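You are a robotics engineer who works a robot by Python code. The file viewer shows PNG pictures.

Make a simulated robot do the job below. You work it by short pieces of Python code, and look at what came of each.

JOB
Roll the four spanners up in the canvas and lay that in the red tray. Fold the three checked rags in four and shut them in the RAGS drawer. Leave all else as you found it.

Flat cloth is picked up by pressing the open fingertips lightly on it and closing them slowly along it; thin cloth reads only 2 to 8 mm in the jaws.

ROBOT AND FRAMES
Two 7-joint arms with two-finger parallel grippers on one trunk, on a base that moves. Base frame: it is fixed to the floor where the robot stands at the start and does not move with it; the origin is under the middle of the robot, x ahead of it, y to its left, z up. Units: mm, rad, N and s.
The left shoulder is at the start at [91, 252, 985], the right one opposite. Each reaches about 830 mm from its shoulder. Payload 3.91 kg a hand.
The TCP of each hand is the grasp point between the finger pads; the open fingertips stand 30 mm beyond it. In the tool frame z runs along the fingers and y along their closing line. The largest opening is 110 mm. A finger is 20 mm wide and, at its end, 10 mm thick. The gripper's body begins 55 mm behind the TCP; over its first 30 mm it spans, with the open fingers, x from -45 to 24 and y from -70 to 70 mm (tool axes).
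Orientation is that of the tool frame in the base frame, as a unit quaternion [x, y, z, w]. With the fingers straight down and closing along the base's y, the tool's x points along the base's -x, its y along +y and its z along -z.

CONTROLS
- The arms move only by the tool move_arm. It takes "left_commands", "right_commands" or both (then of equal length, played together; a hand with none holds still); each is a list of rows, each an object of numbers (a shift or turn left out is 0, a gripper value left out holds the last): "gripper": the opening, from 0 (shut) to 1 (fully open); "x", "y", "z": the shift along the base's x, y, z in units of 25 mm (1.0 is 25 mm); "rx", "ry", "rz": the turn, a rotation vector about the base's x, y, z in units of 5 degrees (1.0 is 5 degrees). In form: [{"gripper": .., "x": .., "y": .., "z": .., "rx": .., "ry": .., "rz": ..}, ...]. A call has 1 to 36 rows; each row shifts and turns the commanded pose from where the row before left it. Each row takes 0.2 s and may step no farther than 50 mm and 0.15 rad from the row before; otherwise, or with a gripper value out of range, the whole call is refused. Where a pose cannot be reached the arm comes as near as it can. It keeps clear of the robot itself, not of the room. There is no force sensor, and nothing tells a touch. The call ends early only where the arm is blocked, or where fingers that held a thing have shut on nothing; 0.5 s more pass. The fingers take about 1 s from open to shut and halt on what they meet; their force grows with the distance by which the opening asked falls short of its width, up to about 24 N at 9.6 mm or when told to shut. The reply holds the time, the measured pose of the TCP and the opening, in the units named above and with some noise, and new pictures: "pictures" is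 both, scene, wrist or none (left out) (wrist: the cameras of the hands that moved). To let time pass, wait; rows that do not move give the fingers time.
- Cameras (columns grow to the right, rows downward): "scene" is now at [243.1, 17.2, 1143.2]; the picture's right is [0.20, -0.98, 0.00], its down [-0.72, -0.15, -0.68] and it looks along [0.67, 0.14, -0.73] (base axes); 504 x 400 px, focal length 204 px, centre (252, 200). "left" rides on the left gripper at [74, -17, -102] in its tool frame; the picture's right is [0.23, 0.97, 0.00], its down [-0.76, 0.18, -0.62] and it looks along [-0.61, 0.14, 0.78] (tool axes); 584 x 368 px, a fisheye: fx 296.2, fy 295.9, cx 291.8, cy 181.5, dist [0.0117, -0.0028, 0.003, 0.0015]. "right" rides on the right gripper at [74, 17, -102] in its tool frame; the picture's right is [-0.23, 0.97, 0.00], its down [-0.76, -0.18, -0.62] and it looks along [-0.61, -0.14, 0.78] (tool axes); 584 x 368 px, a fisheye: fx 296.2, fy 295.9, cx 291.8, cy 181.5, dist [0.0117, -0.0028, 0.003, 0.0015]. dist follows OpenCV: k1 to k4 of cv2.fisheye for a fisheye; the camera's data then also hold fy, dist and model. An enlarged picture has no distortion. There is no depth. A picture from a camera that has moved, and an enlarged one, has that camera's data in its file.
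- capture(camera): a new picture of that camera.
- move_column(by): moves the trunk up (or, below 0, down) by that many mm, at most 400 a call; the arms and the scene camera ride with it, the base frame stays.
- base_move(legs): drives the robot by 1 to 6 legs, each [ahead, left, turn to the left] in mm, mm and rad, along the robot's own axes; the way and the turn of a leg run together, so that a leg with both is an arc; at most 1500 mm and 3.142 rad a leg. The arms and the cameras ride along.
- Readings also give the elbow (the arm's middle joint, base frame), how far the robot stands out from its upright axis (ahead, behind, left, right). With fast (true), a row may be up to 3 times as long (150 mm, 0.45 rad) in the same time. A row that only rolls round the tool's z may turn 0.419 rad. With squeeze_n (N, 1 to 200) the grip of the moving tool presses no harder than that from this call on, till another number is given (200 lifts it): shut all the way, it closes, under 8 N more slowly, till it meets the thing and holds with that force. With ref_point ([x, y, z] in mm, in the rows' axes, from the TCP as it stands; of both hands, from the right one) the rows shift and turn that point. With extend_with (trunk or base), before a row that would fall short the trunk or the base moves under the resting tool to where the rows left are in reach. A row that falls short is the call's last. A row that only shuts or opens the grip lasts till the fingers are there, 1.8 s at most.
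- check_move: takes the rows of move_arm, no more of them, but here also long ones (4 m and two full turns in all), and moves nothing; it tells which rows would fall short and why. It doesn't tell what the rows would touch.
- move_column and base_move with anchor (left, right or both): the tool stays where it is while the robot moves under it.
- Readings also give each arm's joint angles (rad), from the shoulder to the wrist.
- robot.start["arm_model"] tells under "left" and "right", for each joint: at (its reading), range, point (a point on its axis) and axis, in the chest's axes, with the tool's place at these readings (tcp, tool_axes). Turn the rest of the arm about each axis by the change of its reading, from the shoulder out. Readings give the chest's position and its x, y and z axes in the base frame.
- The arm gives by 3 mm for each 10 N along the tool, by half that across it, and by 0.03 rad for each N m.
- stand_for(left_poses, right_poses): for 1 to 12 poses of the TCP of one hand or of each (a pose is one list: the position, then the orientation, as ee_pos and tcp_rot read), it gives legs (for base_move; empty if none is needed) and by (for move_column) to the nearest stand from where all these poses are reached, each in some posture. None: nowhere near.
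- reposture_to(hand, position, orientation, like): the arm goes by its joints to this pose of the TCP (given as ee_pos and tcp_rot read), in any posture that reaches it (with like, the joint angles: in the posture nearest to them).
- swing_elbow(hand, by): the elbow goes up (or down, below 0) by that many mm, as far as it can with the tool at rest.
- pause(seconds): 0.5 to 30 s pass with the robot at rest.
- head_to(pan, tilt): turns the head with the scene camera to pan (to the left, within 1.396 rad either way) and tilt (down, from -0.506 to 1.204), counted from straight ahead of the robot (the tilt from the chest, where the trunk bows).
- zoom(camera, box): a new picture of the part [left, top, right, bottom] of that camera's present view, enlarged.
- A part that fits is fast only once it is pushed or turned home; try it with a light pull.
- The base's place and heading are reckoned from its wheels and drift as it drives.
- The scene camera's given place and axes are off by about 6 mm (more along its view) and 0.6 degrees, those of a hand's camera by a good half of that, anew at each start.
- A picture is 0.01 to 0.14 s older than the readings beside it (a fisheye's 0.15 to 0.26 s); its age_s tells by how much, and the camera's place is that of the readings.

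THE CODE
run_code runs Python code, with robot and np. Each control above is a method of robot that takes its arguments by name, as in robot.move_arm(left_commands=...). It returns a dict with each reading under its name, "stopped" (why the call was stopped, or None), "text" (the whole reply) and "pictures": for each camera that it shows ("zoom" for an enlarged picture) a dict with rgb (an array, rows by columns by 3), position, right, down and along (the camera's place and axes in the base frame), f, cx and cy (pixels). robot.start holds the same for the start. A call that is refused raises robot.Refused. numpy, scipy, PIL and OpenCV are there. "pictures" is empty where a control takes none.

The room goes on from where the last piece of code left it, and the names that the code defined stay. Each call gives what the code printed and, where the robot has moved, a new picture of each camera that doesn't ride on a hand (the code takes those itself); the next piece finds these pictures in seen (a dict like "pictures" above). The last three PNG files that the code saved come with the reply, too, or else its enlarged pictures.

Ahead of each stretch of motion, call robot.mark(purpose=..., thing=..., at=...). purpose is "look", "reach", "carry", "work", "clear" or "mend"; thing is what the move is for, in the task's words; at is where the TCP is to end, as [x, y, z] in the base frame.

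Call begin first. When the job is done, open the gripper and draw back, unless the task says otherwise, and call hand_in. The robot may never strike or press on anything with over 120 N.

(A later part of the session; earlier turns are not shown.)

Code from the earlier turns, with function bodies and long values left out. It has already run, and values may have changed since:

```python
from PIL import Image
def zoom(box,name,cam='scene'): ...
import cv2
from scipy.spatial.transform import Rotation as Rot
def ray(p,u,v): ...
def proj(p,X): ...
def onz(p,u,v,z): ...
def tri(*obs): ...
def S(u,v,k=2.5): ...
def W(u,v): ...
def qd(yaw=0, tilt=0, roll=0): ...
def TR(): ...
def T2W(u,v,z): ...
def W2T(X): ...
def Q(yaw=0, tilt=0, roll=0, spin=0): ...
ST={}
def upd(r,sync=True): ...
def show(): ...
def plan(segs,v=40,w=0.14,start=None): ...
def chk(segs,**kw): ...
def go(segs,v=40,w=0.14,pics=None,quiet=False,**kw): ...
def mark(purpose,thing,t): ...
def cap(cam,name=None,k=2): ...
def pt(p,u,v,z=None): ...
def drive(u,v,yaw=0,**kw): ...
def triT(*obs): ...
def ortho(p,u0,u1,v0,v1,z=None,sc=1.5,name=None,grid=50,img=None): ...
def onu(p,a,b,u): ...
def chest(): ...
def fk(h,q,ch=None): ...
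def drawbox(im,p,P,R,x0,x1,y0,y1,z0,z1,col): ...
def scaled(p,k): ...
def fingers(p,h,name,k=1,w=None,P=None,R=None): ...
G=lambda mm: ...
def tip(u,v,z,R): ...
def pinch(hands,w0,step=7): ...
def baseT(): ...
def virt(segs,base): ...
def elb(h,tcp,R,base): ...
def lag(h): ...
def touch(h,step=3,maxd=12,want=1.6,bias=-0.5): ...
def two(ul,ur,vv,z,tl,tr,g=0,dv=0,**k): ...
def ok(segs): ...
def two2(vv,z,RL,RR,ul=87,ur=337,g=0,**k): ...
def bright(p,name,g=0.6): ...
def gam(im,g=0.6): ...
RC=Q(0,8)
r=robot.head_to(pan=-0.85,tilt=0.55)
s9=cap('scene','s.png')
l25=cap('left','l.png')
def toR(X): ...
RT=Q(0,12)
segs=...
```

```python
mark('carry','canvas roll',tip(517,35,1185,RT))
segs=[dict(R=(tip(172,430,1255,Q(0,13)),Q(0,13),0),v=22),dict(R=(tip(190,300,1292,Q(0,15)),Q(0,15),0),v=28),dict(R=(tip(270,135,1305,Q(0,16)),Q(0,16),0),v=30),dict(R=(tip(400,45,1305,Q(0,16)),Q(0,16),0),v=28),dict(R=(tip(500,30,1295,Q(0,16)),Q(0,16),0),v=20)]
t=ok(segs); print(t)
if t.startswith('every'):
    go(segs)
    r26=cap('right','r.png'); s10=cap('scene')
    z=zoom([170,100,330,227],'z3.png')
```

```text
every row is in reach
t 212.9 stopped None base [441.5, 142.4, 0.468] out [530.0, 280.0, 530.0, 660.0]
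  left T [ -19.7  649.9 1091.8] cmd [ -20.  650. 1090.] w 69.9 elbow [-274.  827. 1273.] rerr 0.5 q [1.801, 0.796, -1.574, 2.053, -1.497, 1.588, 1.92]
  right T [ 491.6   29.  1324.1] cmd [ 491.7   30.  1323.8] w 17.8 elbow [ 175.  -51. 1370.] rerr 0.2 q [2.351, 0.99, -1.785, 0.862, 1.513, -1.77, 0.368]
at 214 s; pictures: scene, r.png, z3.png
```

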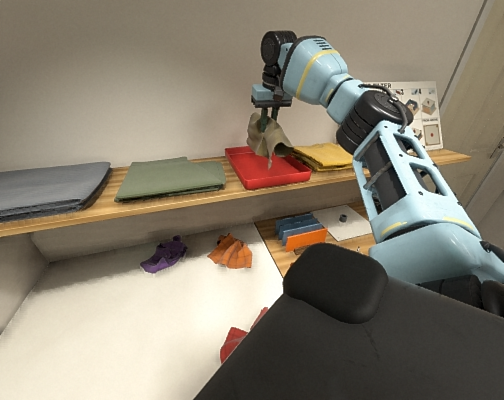

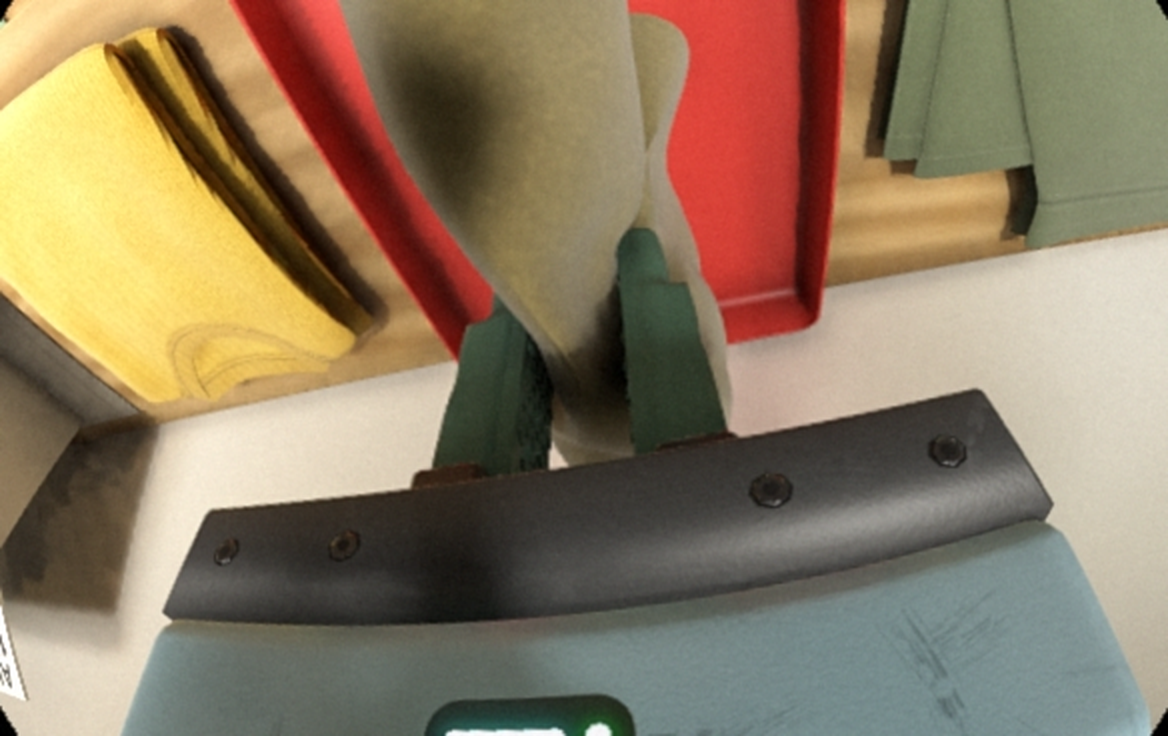

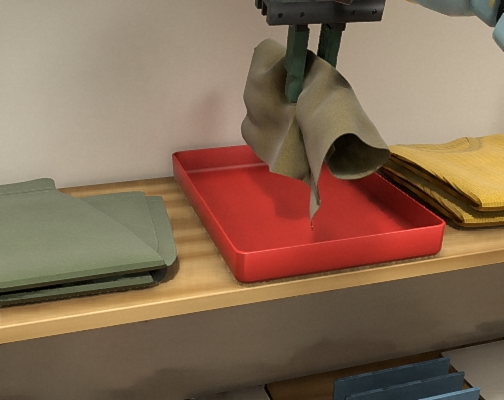

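```python
X,e=triT((z,173,152),(r26,*W(818,323))); print('BL rim',X,e)
zr=X[2]
print('FL',pt(z,240,254,zr),'FR',pt(z,444,222,zr),'BL',pt(z,173,152,zr),'wrist L rim',pt(r26,*W(846,5),zr),pt(r26,*W(818,323),zr),'R rim',pt(r26,*W(232,2),zr),pt(r26,*W(455,356),zr))
print('front bottom',[pt(z,243,283,zz) for zz in (1165,1170,1175)])
zb=zoom([120,0,470,140],'z2.png','right')
zc=zoom([238,105,302,180],'z1.png')
print('tail corner',triT((z,313,229),(zb,330,60)))
```

```text
BL rim [ 670.7  138.6 1202. ] [1.7, 1.7]
FL [ 361.3  136.4 1202. ] FR [ 371.7  -76.7 1202. ] BL [ 675.1  139.  1202. ] wrist L rim [ 479.8  137.4 1202. ] [ 668.4  137.  1202. ] R rim [ 420.3  -71.9 1202. ] [ 637.2  -69.4 1202. ]
front bottom [array([ 373.7,  130.6, 1165. ]), array([ 364.9,  133. , 1170. ]), array([ 356.1,  135.4, 1175. ])]
tail corner (array([ 415.7,   59.1, 1196.6]), [13.4, 13.4])
at 214 s; pictures: z2.png, z1.png
```

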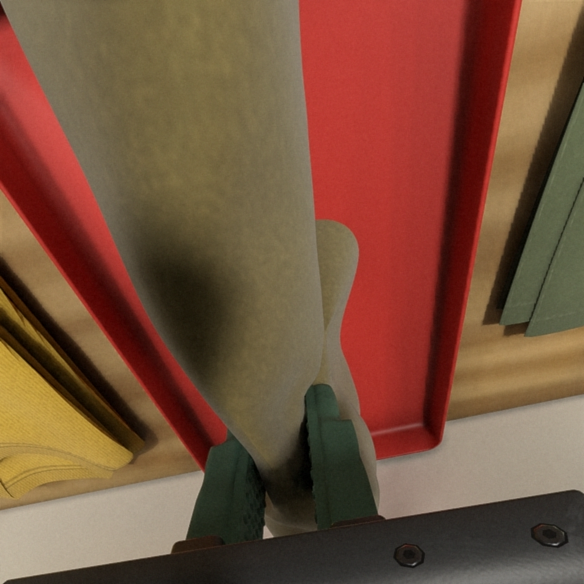

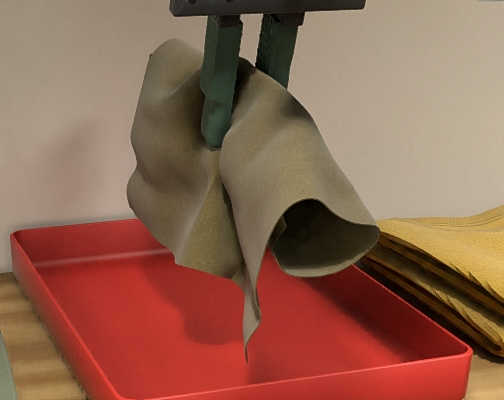

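```python
RT2=Q(0,11)
mark('work','canvas roll',tip(514,62,1180,RT2))
segs=[dict(R=(tip(512,-20,1268,Q(0,14)),Q(0,14),0),v=20),dict(R=(tip(514,-12,1246,RT),RT,0),v=12),dict(R=(tip(514,12,1224,RT),RT,0),v=12),dict(R=(tip(514,40,1201,RT),RT,0),v=12),dict(R=(tip(514,58,1188,RT2),RT2,0),v=9)]
t=ok(segs+[dict(R=(tip(514,62,1174,RT2),RT2,0))]); print(t)
if t.startswith('every'):
    go(segs); print(lag('right'))
    r26=cap('right','r.png')
    z=zoom([205,105,325,200],'z3.png')
```

```text
every row is in reach
t 217.3 stopped None base [441.5, 142.4, 0.468] out [560.0, 280.0, 530.0, 650.0]
  left T [ -19.4  650.1 1091.5] cmd [ -20.  650. 1090.] w 69.9 elbow [-274.  827. 1273.] rerr 0.5 q [1.799, 0.796, -1.574, 2.053, -1.497, 1.587, 1.918]
  right T [ 508.1   58.4 1216.6] cmd [ 508.3   58.  1217.4] w 17.8 elbow [ 189.  -48. 1331.] rerr 0.4 q [2.155, 1.012, -1.827, 0.932, 1.6, -1.614, 0.45]
-0.8488155034299325
at 217 s; pictures: scene, r.png, z3.png
```

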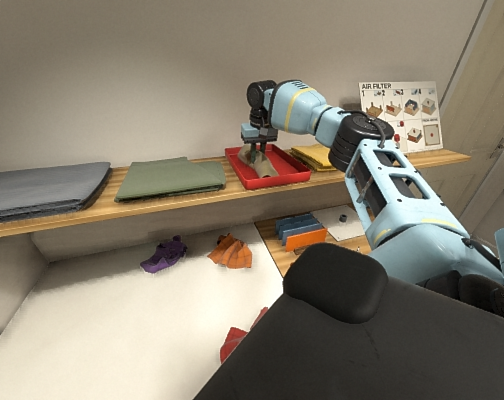

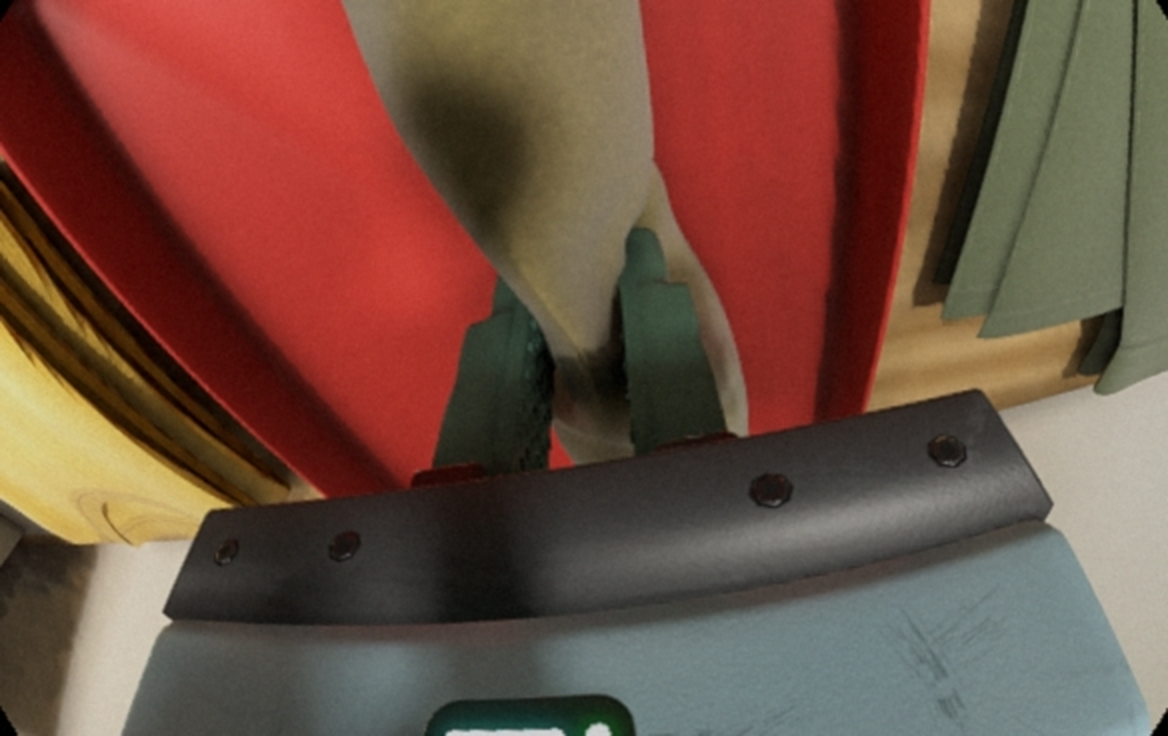

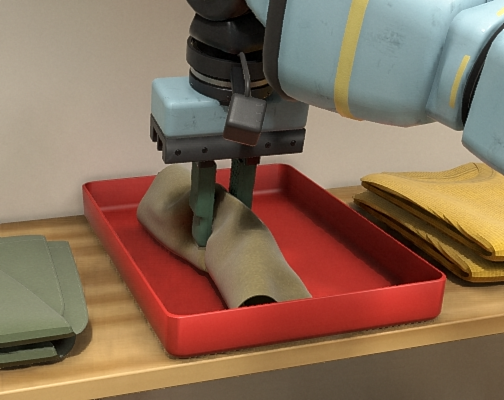

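```python
for vv,zz in ((65,1180),(67,1176),(68,1173)):
    go([dict(R=(tip(514,vv,zz,RT2),RT2,0),v=6)],quiet=True); print(zz,lag('right'),ST['right_gripper_width'])
    if lag('right')>0.3: break
z=zoom([215,125,315,200],'z3.png')
zb=zoom([150,0,450,240],'z2.png','right')
```

```text
1180 0.051184496570158444 17.8
1176 -0.5488155034297506 17.8
1173 -0.648815503429887 17.8
at 219 s; pictures: scene, z3.png, z2.png
```

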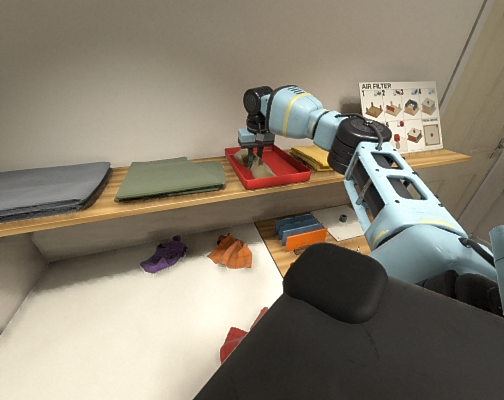

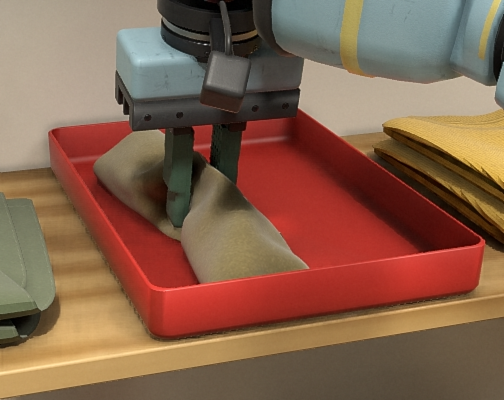

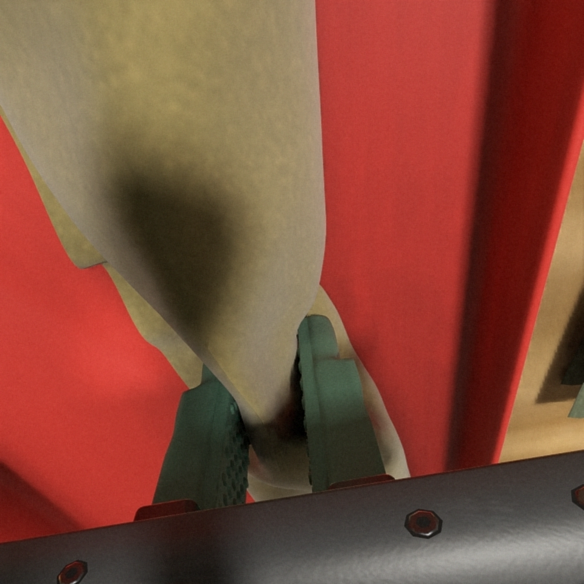

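```python
go([dict(R=(tip(514,68,1170.5,RT2),RT2,0))],quiet=True); print(lag('right'))
mark('clear','canvas roll',tip(490,60,1290,Q(0,16)))
go([dict(R=(tip(514,68,1172.5,RT2),RT2,G(62)),n=8),dict(R=(tip(513,68,1230,RT),RT,G(66)),v=15),dict(R=(tip(480,60,1290,Q(0,16)),Q(0,16),G(80)),v=25)])
z=zoom([215,125,315,200],'z3.png')
zb=zoom([150,0,450,240],'z2.png','right')
```

```text
-0.44881550342984156
t 224.3 stopped None base [441.5, 142.4, 0.468] out [530.0, 280.0, 530.0, 630.0]
  left T [ -20.1  650.2 1091.5] cmd [ -20.  650. 1090.] w 69.9 elbow [-274.  827. 1273.] rerr 0.3 q [1.799, 0.796, -1.576, 2.051, -1.497, 1.587, 1.918]
  right T [ 470.6   59.4 1318.1] cmd [ 471.7   60.  1318.8] w 79.6 elbow [ 170.  -65. 1366.] rerr 0.3 q [2.367, 1.031, -1.801, 1.056, 1.545, -1.772, 0.522]
at 224 s; pictures: scene, z3.png, z2.png
```

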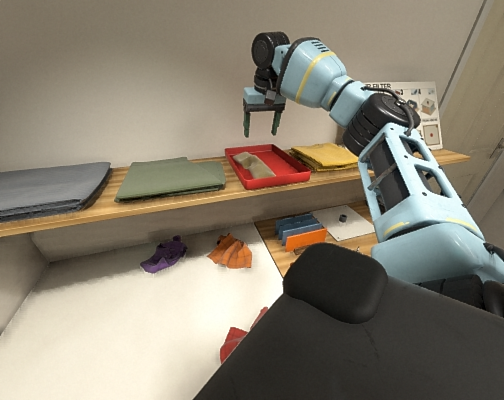

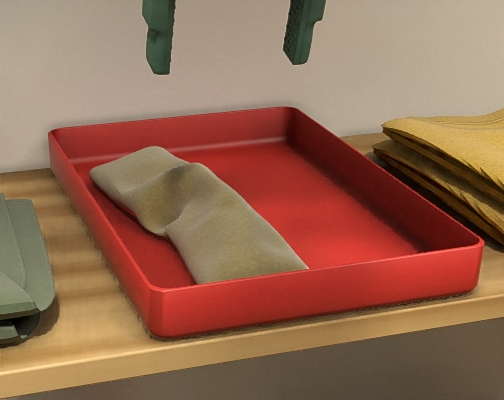

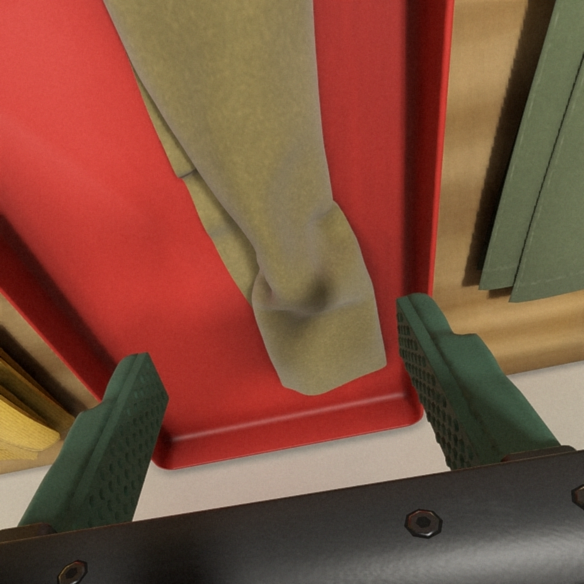

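```python
mark('clear','canvas roll',(228,279,1290))
segs=[dict(R=(tip(380,75,1290,Q(0,16)),Q(0,16),G(80)),L=((-22,660,1130),Q(215),G(70)))]
go(segs)
zb=zoom([150,0,450,260],'z2.png','right')
segs=[dict(R=((270,160,1300),Q(15,14),G(70)),L=((-25,675,1180),Q(170),G(70))),dict(R=((228,279,1260),Q(31,10),G(60)),L=((-30,690,1230),Q(121),G(60)))]
t=ok(segs); print(t)
if t.startswith('every'): go(segs)
```

```text
t 225.6 stopped None base [441.5, 142.4, 0.468] out [490.0, 280.0, 540.0, 620.0]
  left T [ -22.   660.5 1131.1] cmd [ -22.  660. 1130.] w 69.9 elbow [-278.  827. 1285.] rerr 0.5 q [1.838, 0.806, -1.497, 2.021, -1.426, 1.679, 1.276]
  right T [ 370.8   75.  1318.4] cmd [ 371.7   75.  1318.8] w 79.6 elbow [ 142. -122. 1341.] rerr 0.2 q [2.443, 1.236, -1.726, 1.578, 1.59, -1.913, 0.85]
every row is in reach
t 228.8 stopped None base [441.5, 142.3, 0.468] out [450.0, 280.0, 540.0, 570.0]
  left T [ -28.9  689.7 1231.2] cmd [ -30.  690. 1230.] w 59.9 elbow [-295.  822. 1339.] rerr 0.4 q [2.059, 0.824, -1.485, 1.885, -1.244, 1.815, -0.473]
  right T [ 227.3  279.4 1259.5] cmd [ 228.  279. 1260.] w 59.6 elbow [ 177.  -38. 1379.] rerr 0.3 q [2.344, 0.941, -1.731, 1.962, 1.885, -1.66, 1.031]
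at 229 s; pictures: scene, z2.png
```

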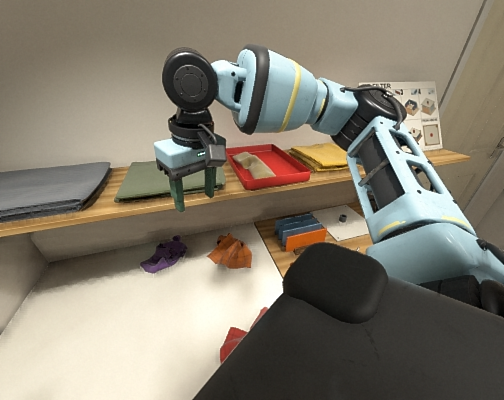

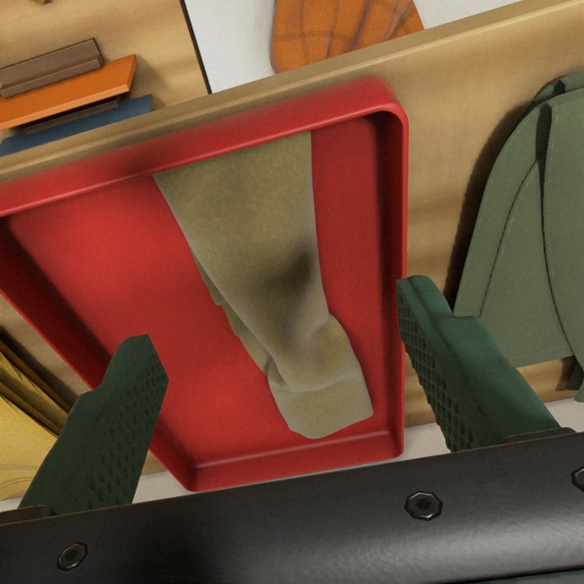

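```python
mark('reach','red rag',(140,200,980))
drive(-265,250,0)
r=robot.move_column(by=-260); upd(r); show(); print(ST['chest position'])
r=robot.head_to(pan=0.0,tilt=0.95); upd(r)
s11=cap('scene','s.png')
```

```text
leg [-26.338 -34.587  -0.554] dt 2.0999999999999943 
base T [-267.7  248.     0. ] yaw -0.9
t 230.9 stopped None base [419.6, 102.1, -0.101] out [450.0, 280.0, 540.0, 570.0]
  left T [ 135.7  469.1 1230.8] cmd [ 135.7  469.1 1230.8] w 59.9 elbow [ -18.  722. 1339.] rerr 0.0 q [2.058, 0.824, -1.485, 1.885, -1.244, 1.815, -0.471]
  right T [ 131.   -14.7 1259.6] cmd [ 131.   -14.7 1259.6] w 59.6 elbow [ -82. -256. 1379.] rerr 0.0 q [2.344, 0.941, -1.731, 1.963, 1.885, -1.66, 1.031]
t 234.7 stopped None base [419.5, 101.9, -0.103] out [450.0, 320.0, 560.0, 590.0]
  left T [135.6 468.4 971.9] cmd [135.6 468.4 971.9] w 59.9 elbow [  64.  733. 1022.] rerr 0.0 q [2.279, 0.862, -1.056, 2.162, -1.187, 2.014, -0.185]
  right T [ 131.   -15.6 1000.5] cmd [ 131.   -15.6 1000.5] w 59.6 elbow [  18. -269. 1033.] rerr 0.0 q [2.335, 0.984, -0.997, 2.215, 1.892, -2.014, 1.311]
[494.5, 96.2, 1001.8]
at 236 s; pictures: scene, s.png
```

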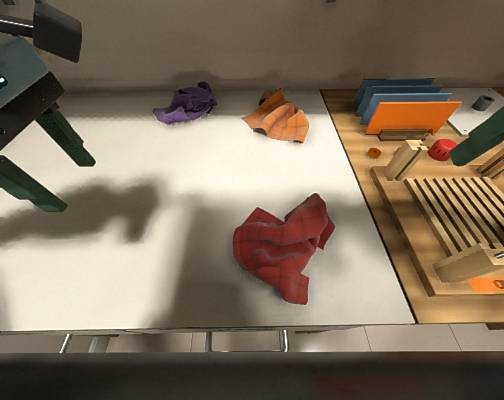

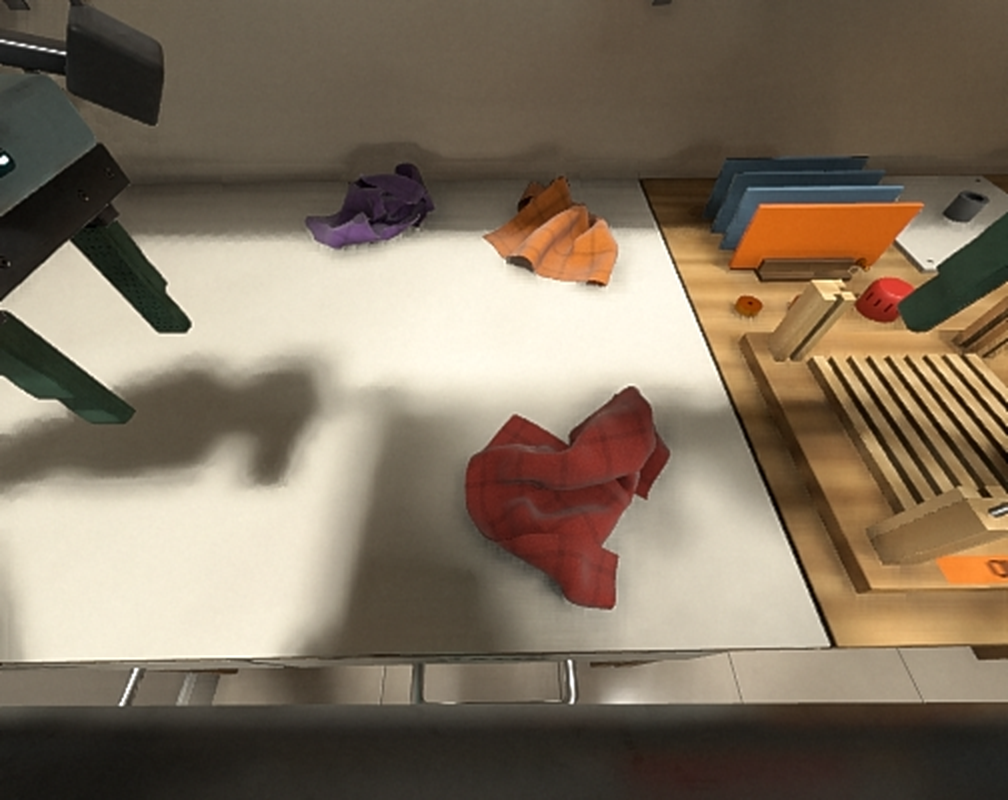

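```python
print('edge',pt(s11,*W(832,647)),pt(s11,*W(5,661)),pt(s11,*W(641,181)))
zr1=zoom([222,183,352,313],'z1.png'); 
def big(p,name,k=2,g=0.7):
    im=gam(p['rgb'],g); im=cv2.resize(im,None,fx=k,fy=k,interpolation=cv2.INTER_CUBIC); Image.fromarray(im).save(name); return scaled(p,k)
zr1=big(zr1,'z1.png')
def zat(cam,c,half,name=None,k=1,g=0.7):
    p=robot.capture(camera=cam)['pictures'][cam]
    X=T2W(*c); px=proj(p,X)[0]; d=np.linalg.norm(X-p['position'])
    Hh,Ww=p['rgb'].shape[:2]
    dd=np.array([[a,b,0] for a in(-half,half) for b in(-half,half)],float)
    P=proj(p,X+TR().apply(dd)); s=max(np.abs(P-px).max()*0.85,20)
    box=[max(0,px[0]-s),max(0,px[1]-s),min(Ww,px[0]+s),min(Hh,px[1]+s)]
    z=robot.zoom(camera=cam,box=[int(b) for b in box])['pictures']['zoom']
    return big(z,name,k,g) if name else z
r27=cap('right','r.png')
```

```text
edge [ -5.2  -2.1 778. ] [ -6.  618.3 778. ] [700.5  -3.8 778. ]
at 236 s; pictures: z1.png, r.png
```

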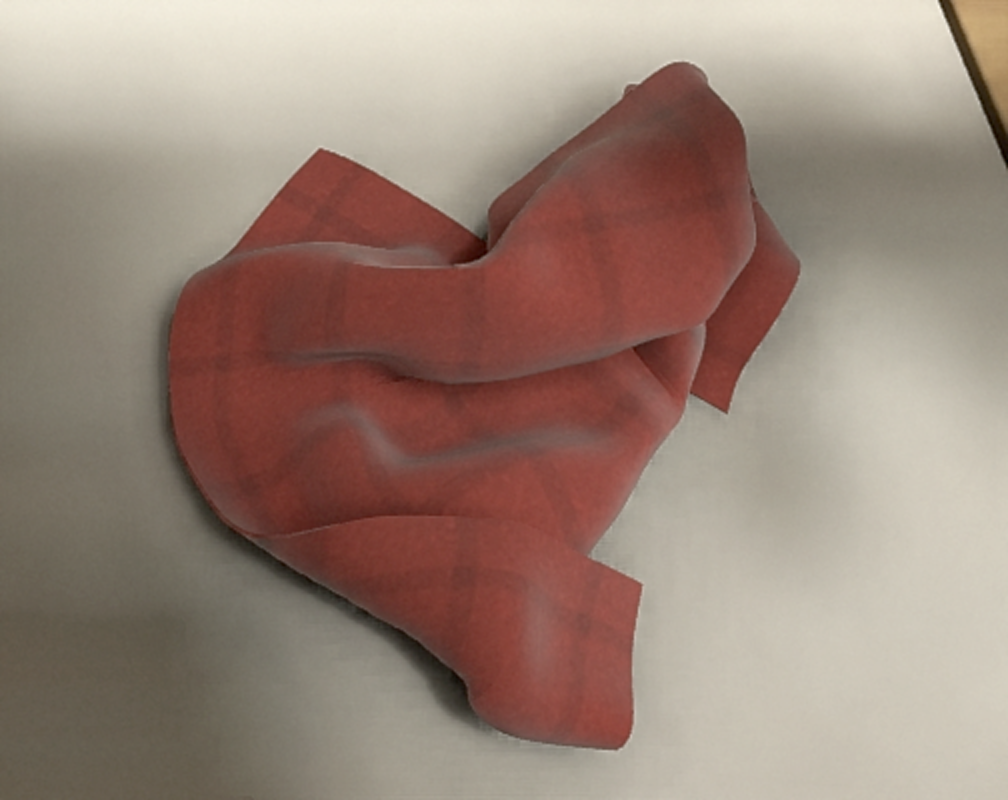

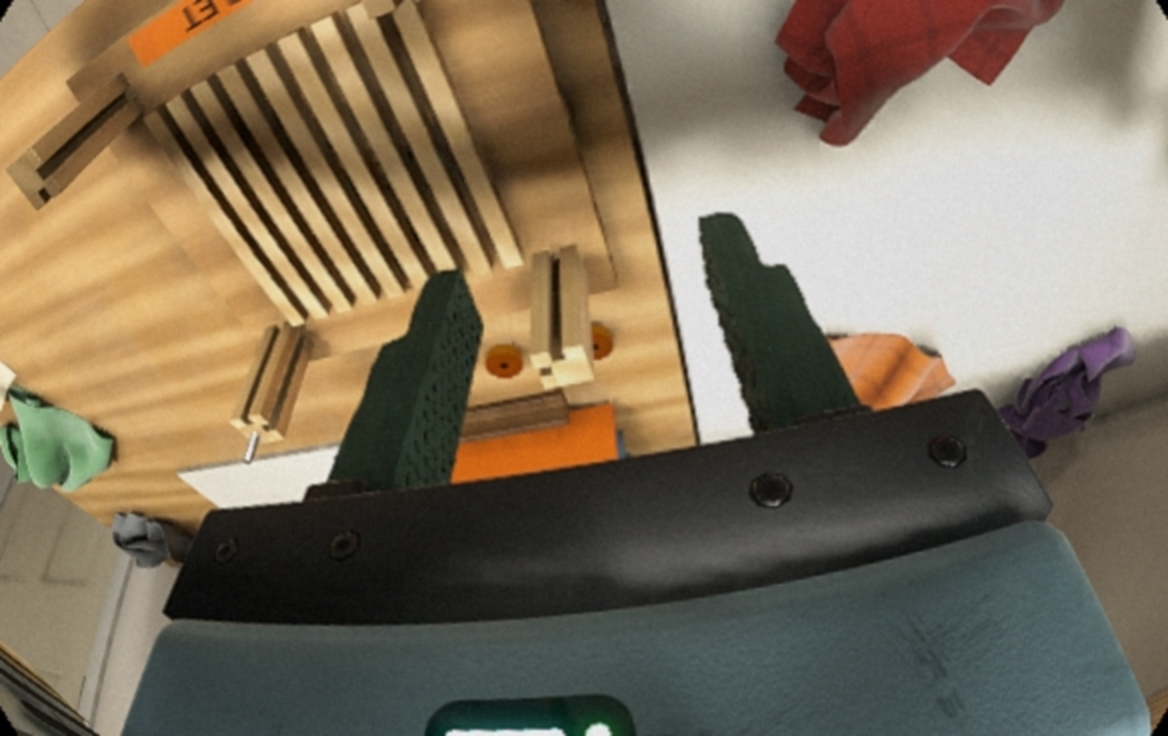

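```python
print('C1',pt(zr1,321,150,780),pt(zr1,235,250,780),pt(zr1,485,243,780), triT((zr1,321,150),(r27,*W(991,86))))
print('C3',pt(zr1,642,584,790),pt(zr1,590,557,795),pt(zr1,632,720,790))
RA=Q(100);RB=Q(38)
mark('reach','red rag corners',tip(180,232,781,RA))
segs=[dict(L=(tip(190,240,868,RA),RA,G(42)),R=(tip(58,155,868,RB),RB,G(42)))]
t=ok(segs+[dict(L=(tip(180,232,781,RA),RA,G(42)),R=(tip(50,160,779,RB),RB,G(42)))]); print(t)
if t.startswith('every'):
    go(segs)
    la=zat('left',(170,225,790),110,'z1.png',1.6); ra=zat('right',(70,165,790),110,'z2.png',1.6)
```

```text
C1 [207.3 232.4 780. ] [168.8 261.3 780. ] [170.3 180.1 780. ] (array([200.5, 232.4, 786.5]), [2.1, 2.1])
C3 [ 60.1 150.7 790. ] [ 66.  164.7 795. ] [ 27.1 159.1 790. ]
right hand would fall short: row 1 (row 1: the arm would meet the robot's body; short by 52.0 mm and 0.175 rad; another posture of the arm reaches the last pose; with extend_with the robot looks for a place from which the rows are in reach)
at 236 s; pictures: scene
```

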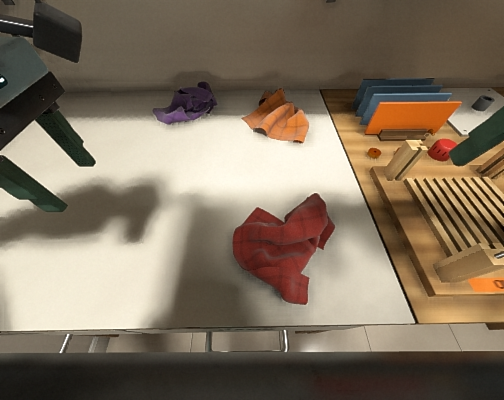

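```python
zp=big(zoom([146,72,226,135],'z1.png'),'z1.png',2,0.55)
zo=big(zoom([235,82,319,149],'z2.png'),'z2.png',2,0.7)
zq=zat('right',(590,470,810),110,'z3.png',1.6,0.55)
```

```text
at 236 s; pictures: z1.png, z2.png, z3.png
```

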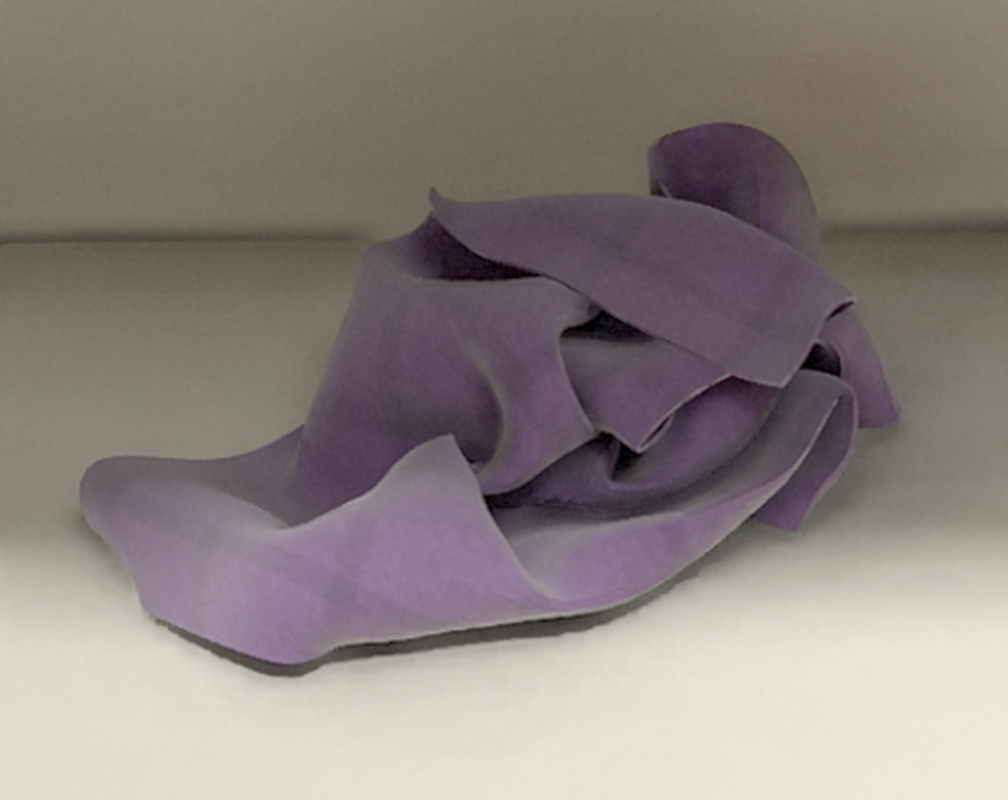

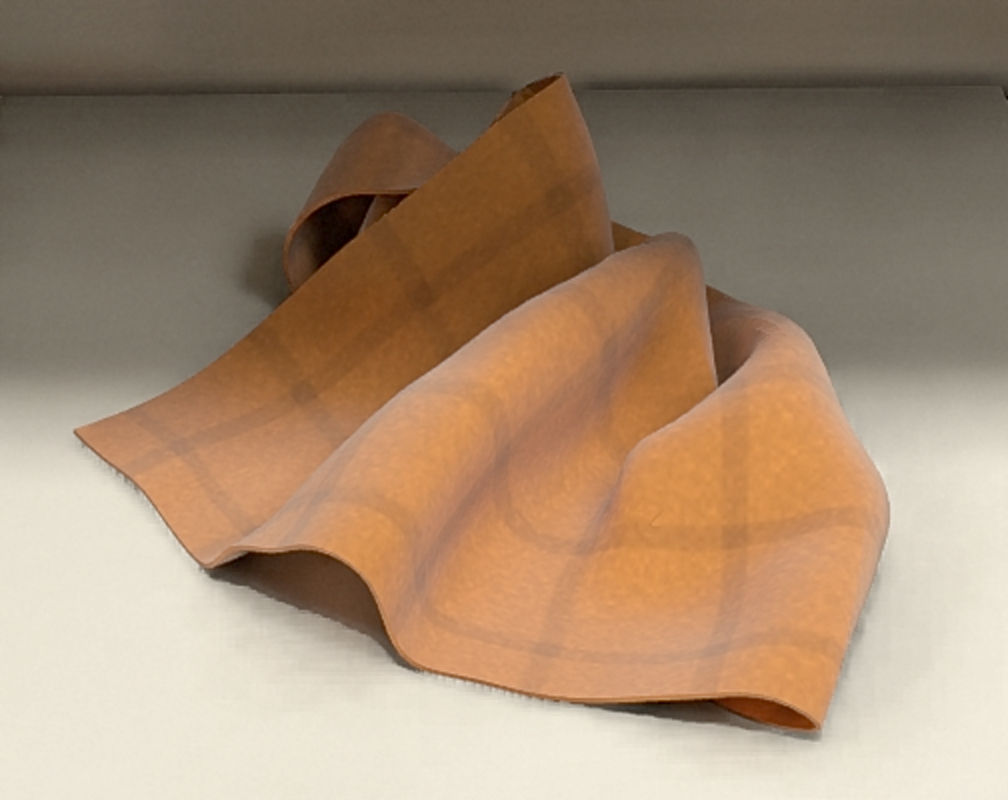

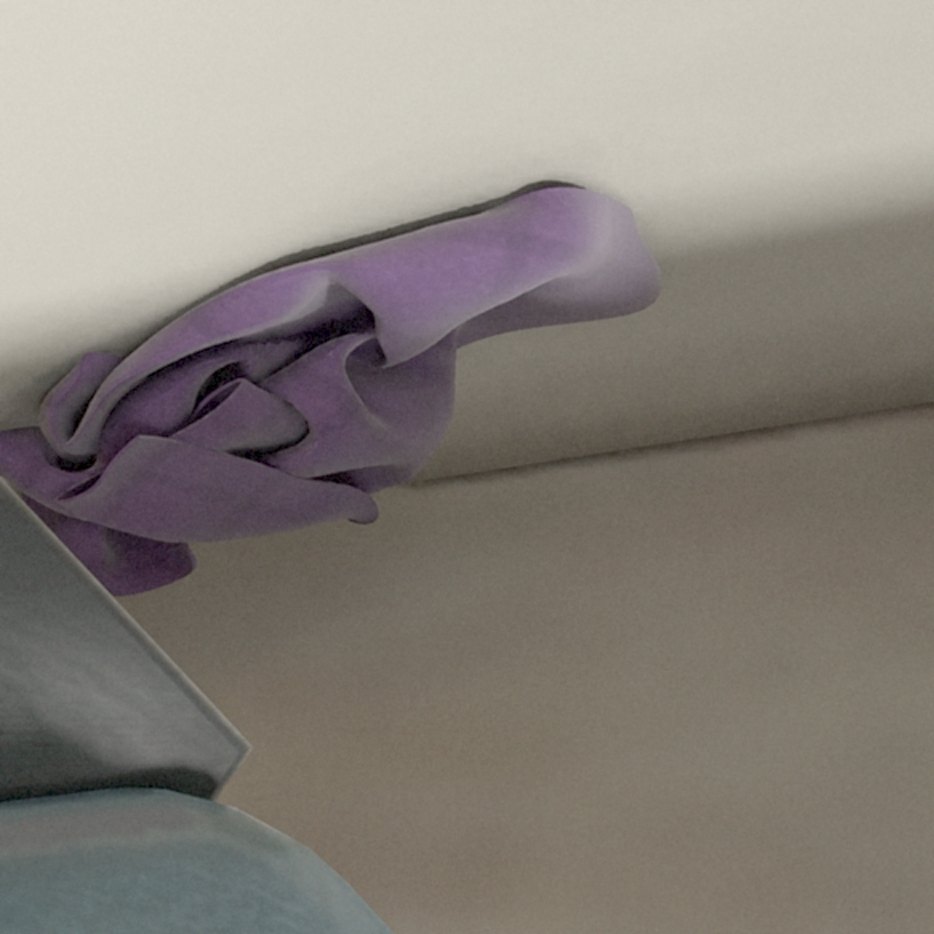

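```python
print(triT((zp,451,436),(zq,386,366)), triT((zp,783,386),(zq,135,436)), triT((zp,535,588),(zq,332,280)))
for R,nm in ((Q(0,30),'yaw0'),(Q(0,30,0,90),'spin90'),(Q(0,35,0,90),'spin90 35'),(Q(-5,30,0,60),'60')):
    segs=[dict(L=(tip(400,470,900,R),R,G(40))),dict(L=(tip(500,465,850,R),R,G(40))),dict(L=(tip(535,465,805,R),R,G(40)))]
    print(nm,ok(segs))
```

```text
(array([544.1, 445.5, 806.5]), [4.3, 4.3]) (array([550. , 367.3, 814.6]), [4.4, 4.4]) (array([511.1, 424.9, 789.4]), [3.4, 3.4])
yaw0 every row is in reach
spin90 every row is in reach
spin90 35 every row is in reach
60 every row is in reach
at 236 s; pictures: scene
```

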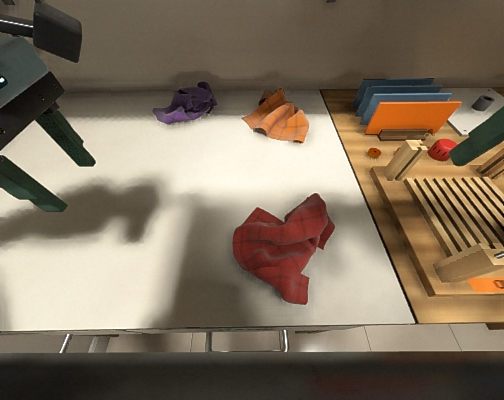

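```python
RP=Q(0,28,0,90)
mark('reach','purple rag corner',tip(545,445,795,RP))
go([dict(L=(tip(370,458,880,RP),RP,G(44))),dict(L=(tip(510,455,850,RP),RP,G(44)),v=30)])
la=zat('left',(545,465,805),85,'z1.png',1.6,0.55)
zp2=big(zoom([146,62,236,135],'z2.png'),'z2.png',2,0.55)
```

```text
t 238.9 stopped None base [419.6, 101.9, -0.103] out [800.0, 320.0, 440.0, 590.0]
  left T [495.6 454.5 875.8] cmd [495.9 455.  876.5] w 43.9 elbow [ 143.  608. 1001.] rerr 0.3 q [2.222, 0.429, -1.417, 1.042, -1.92, 1.325, -0.937]
  right T [131.1 -15.5 999.6] cmd [131.1 -15.7 999.7] w 59.6 elbow [  18. -269. 1033.] rerr 0.0 q [2.332, 0.984, -0.998, 2.217, 1.888, -2.011, 1.311]
at 239 s; pictures: scene, z1.png, z2.png
```

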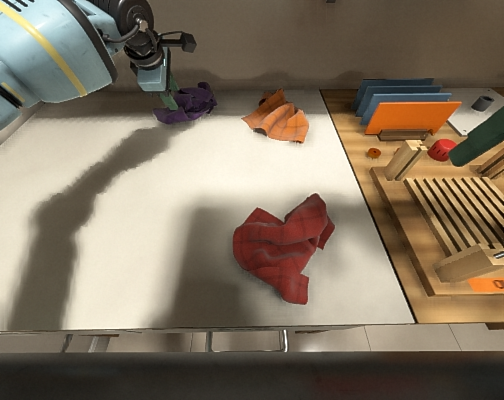

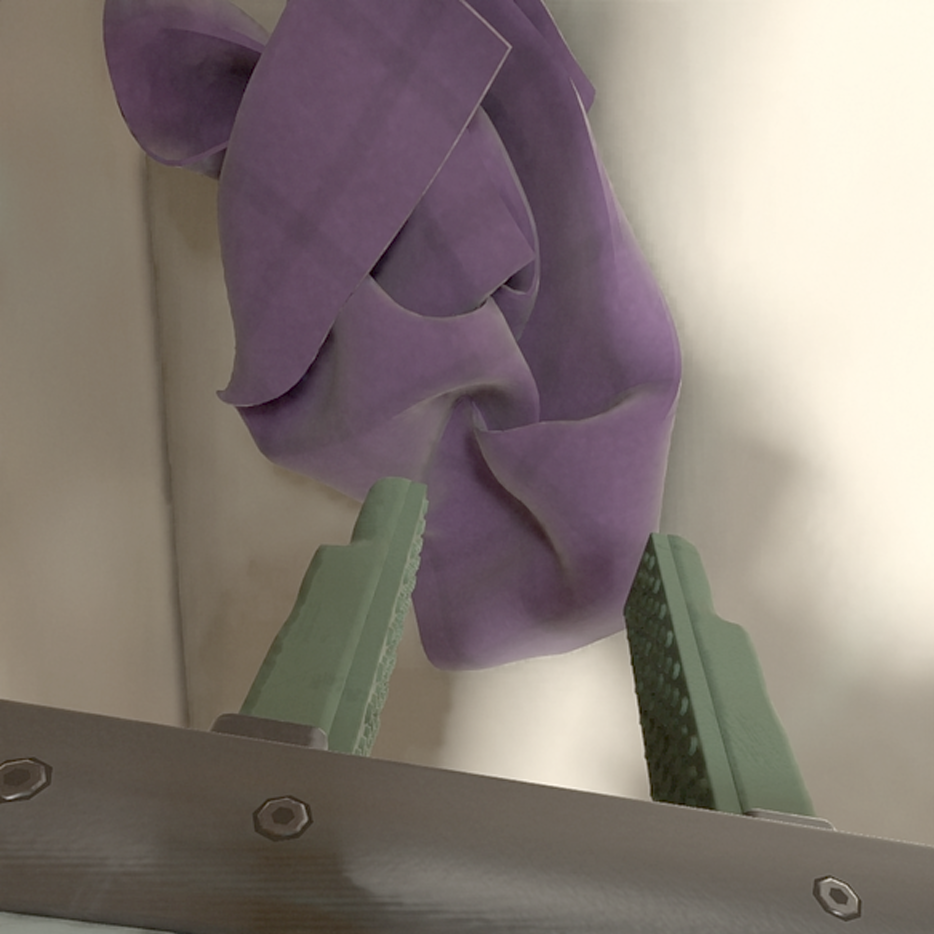

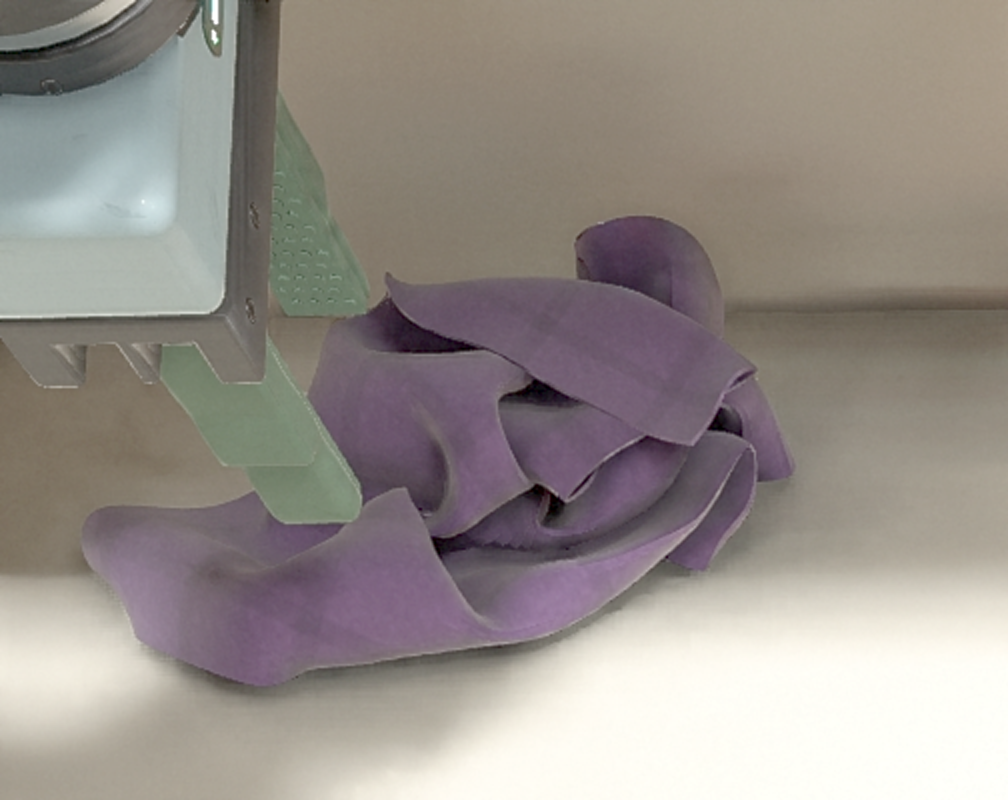

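```python
def tipcorners(h):
    P=np.array(ST[h+'_ee_pos']);R=Rot.from_quat(ST[h+'_tcp_rot']);w=ST[h+'_gripper_width']/2
    return {(sx,sy):P+R.apply([10*sx,w*sy,30]) for sx in(1,-1) for sy in(1,-1)}
def zfing(cam,h,name=None,pad=18,k=1):
    p=robot.capture(camera=cam)['pictures'][cam]; tc=tipcorners(h)
    px=proj(p,np.array(list(tc.values()))); c=(px.max(0)+px.min(0))/2; s=max((px.max(0)-px.min(0)).max()/2+pad,34)
    Hh,Ww=p['rgb'].shape[:2]
    z=robot.zoom(camera=cam,box=[int(max(0,c[0]-s)),int(max(0,c[1]-s*Hh/Ww if cam=='scene' else c[1]-s)),int(min(Ww,c[0]+s)),int(min(Hh,c[1]+s*Hh/Ww if cam=='scene' else c[1]+s))])['pictures']['zoom']
    im=gam(z['rgb'],0.6).copy()
    for kk,X in tc.items():
        q=proj(z,X)[0]; cv2.drawMarker(im,(int(round(q[0])),int(round(q[1]))),(255,0,0),cv2.MARKER_CROSS,9,1); print(cam,h,kk,q.round(1))
    return z,im,tc
fa,ia,ta=zfing('scene','left'); fb,ib,tb=zfing('left','left'); fc,ic,tc_=zfing('right','right')
Image.fromarray(ia).resize((1008,800),Image.BICUBIC).save('z1.png');Image.fromarray(np.hstack([ib,ic])).save('z2.png')
print(triT((zp2,697,444),(la,512,47)),triT((zq,135,436),(la,512,47)))
```

```text
scene left (1, 1) [283.7 257. ]
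scene left (1, -1) [288.8 145.1]
scene left (-1, 1) [228.1 257.3]
scene left (-1, -1) [233.8 145.4]
left left (1, 1) [493.3 276.8]
left left (1, -1) [117.3 196.8]
left left (-1, 1) [441.6 415.2]
left left (-1, -1) [ 93.4 347.3]
right right (1, 1) [489.3 207.4]
right right (1, -1) [ 81.6 293.8]
right right (-1, 1) [503.9 329.8]
right right (-1, -1) [126.1 403.4]
(array([556.1, 372.7, 814.6]), [5.9, 5.9]) (array([561.1, 377.7, 802.9]), [0.7, 0.7])
at 239 s; pictures: z1.png, z2.png
```

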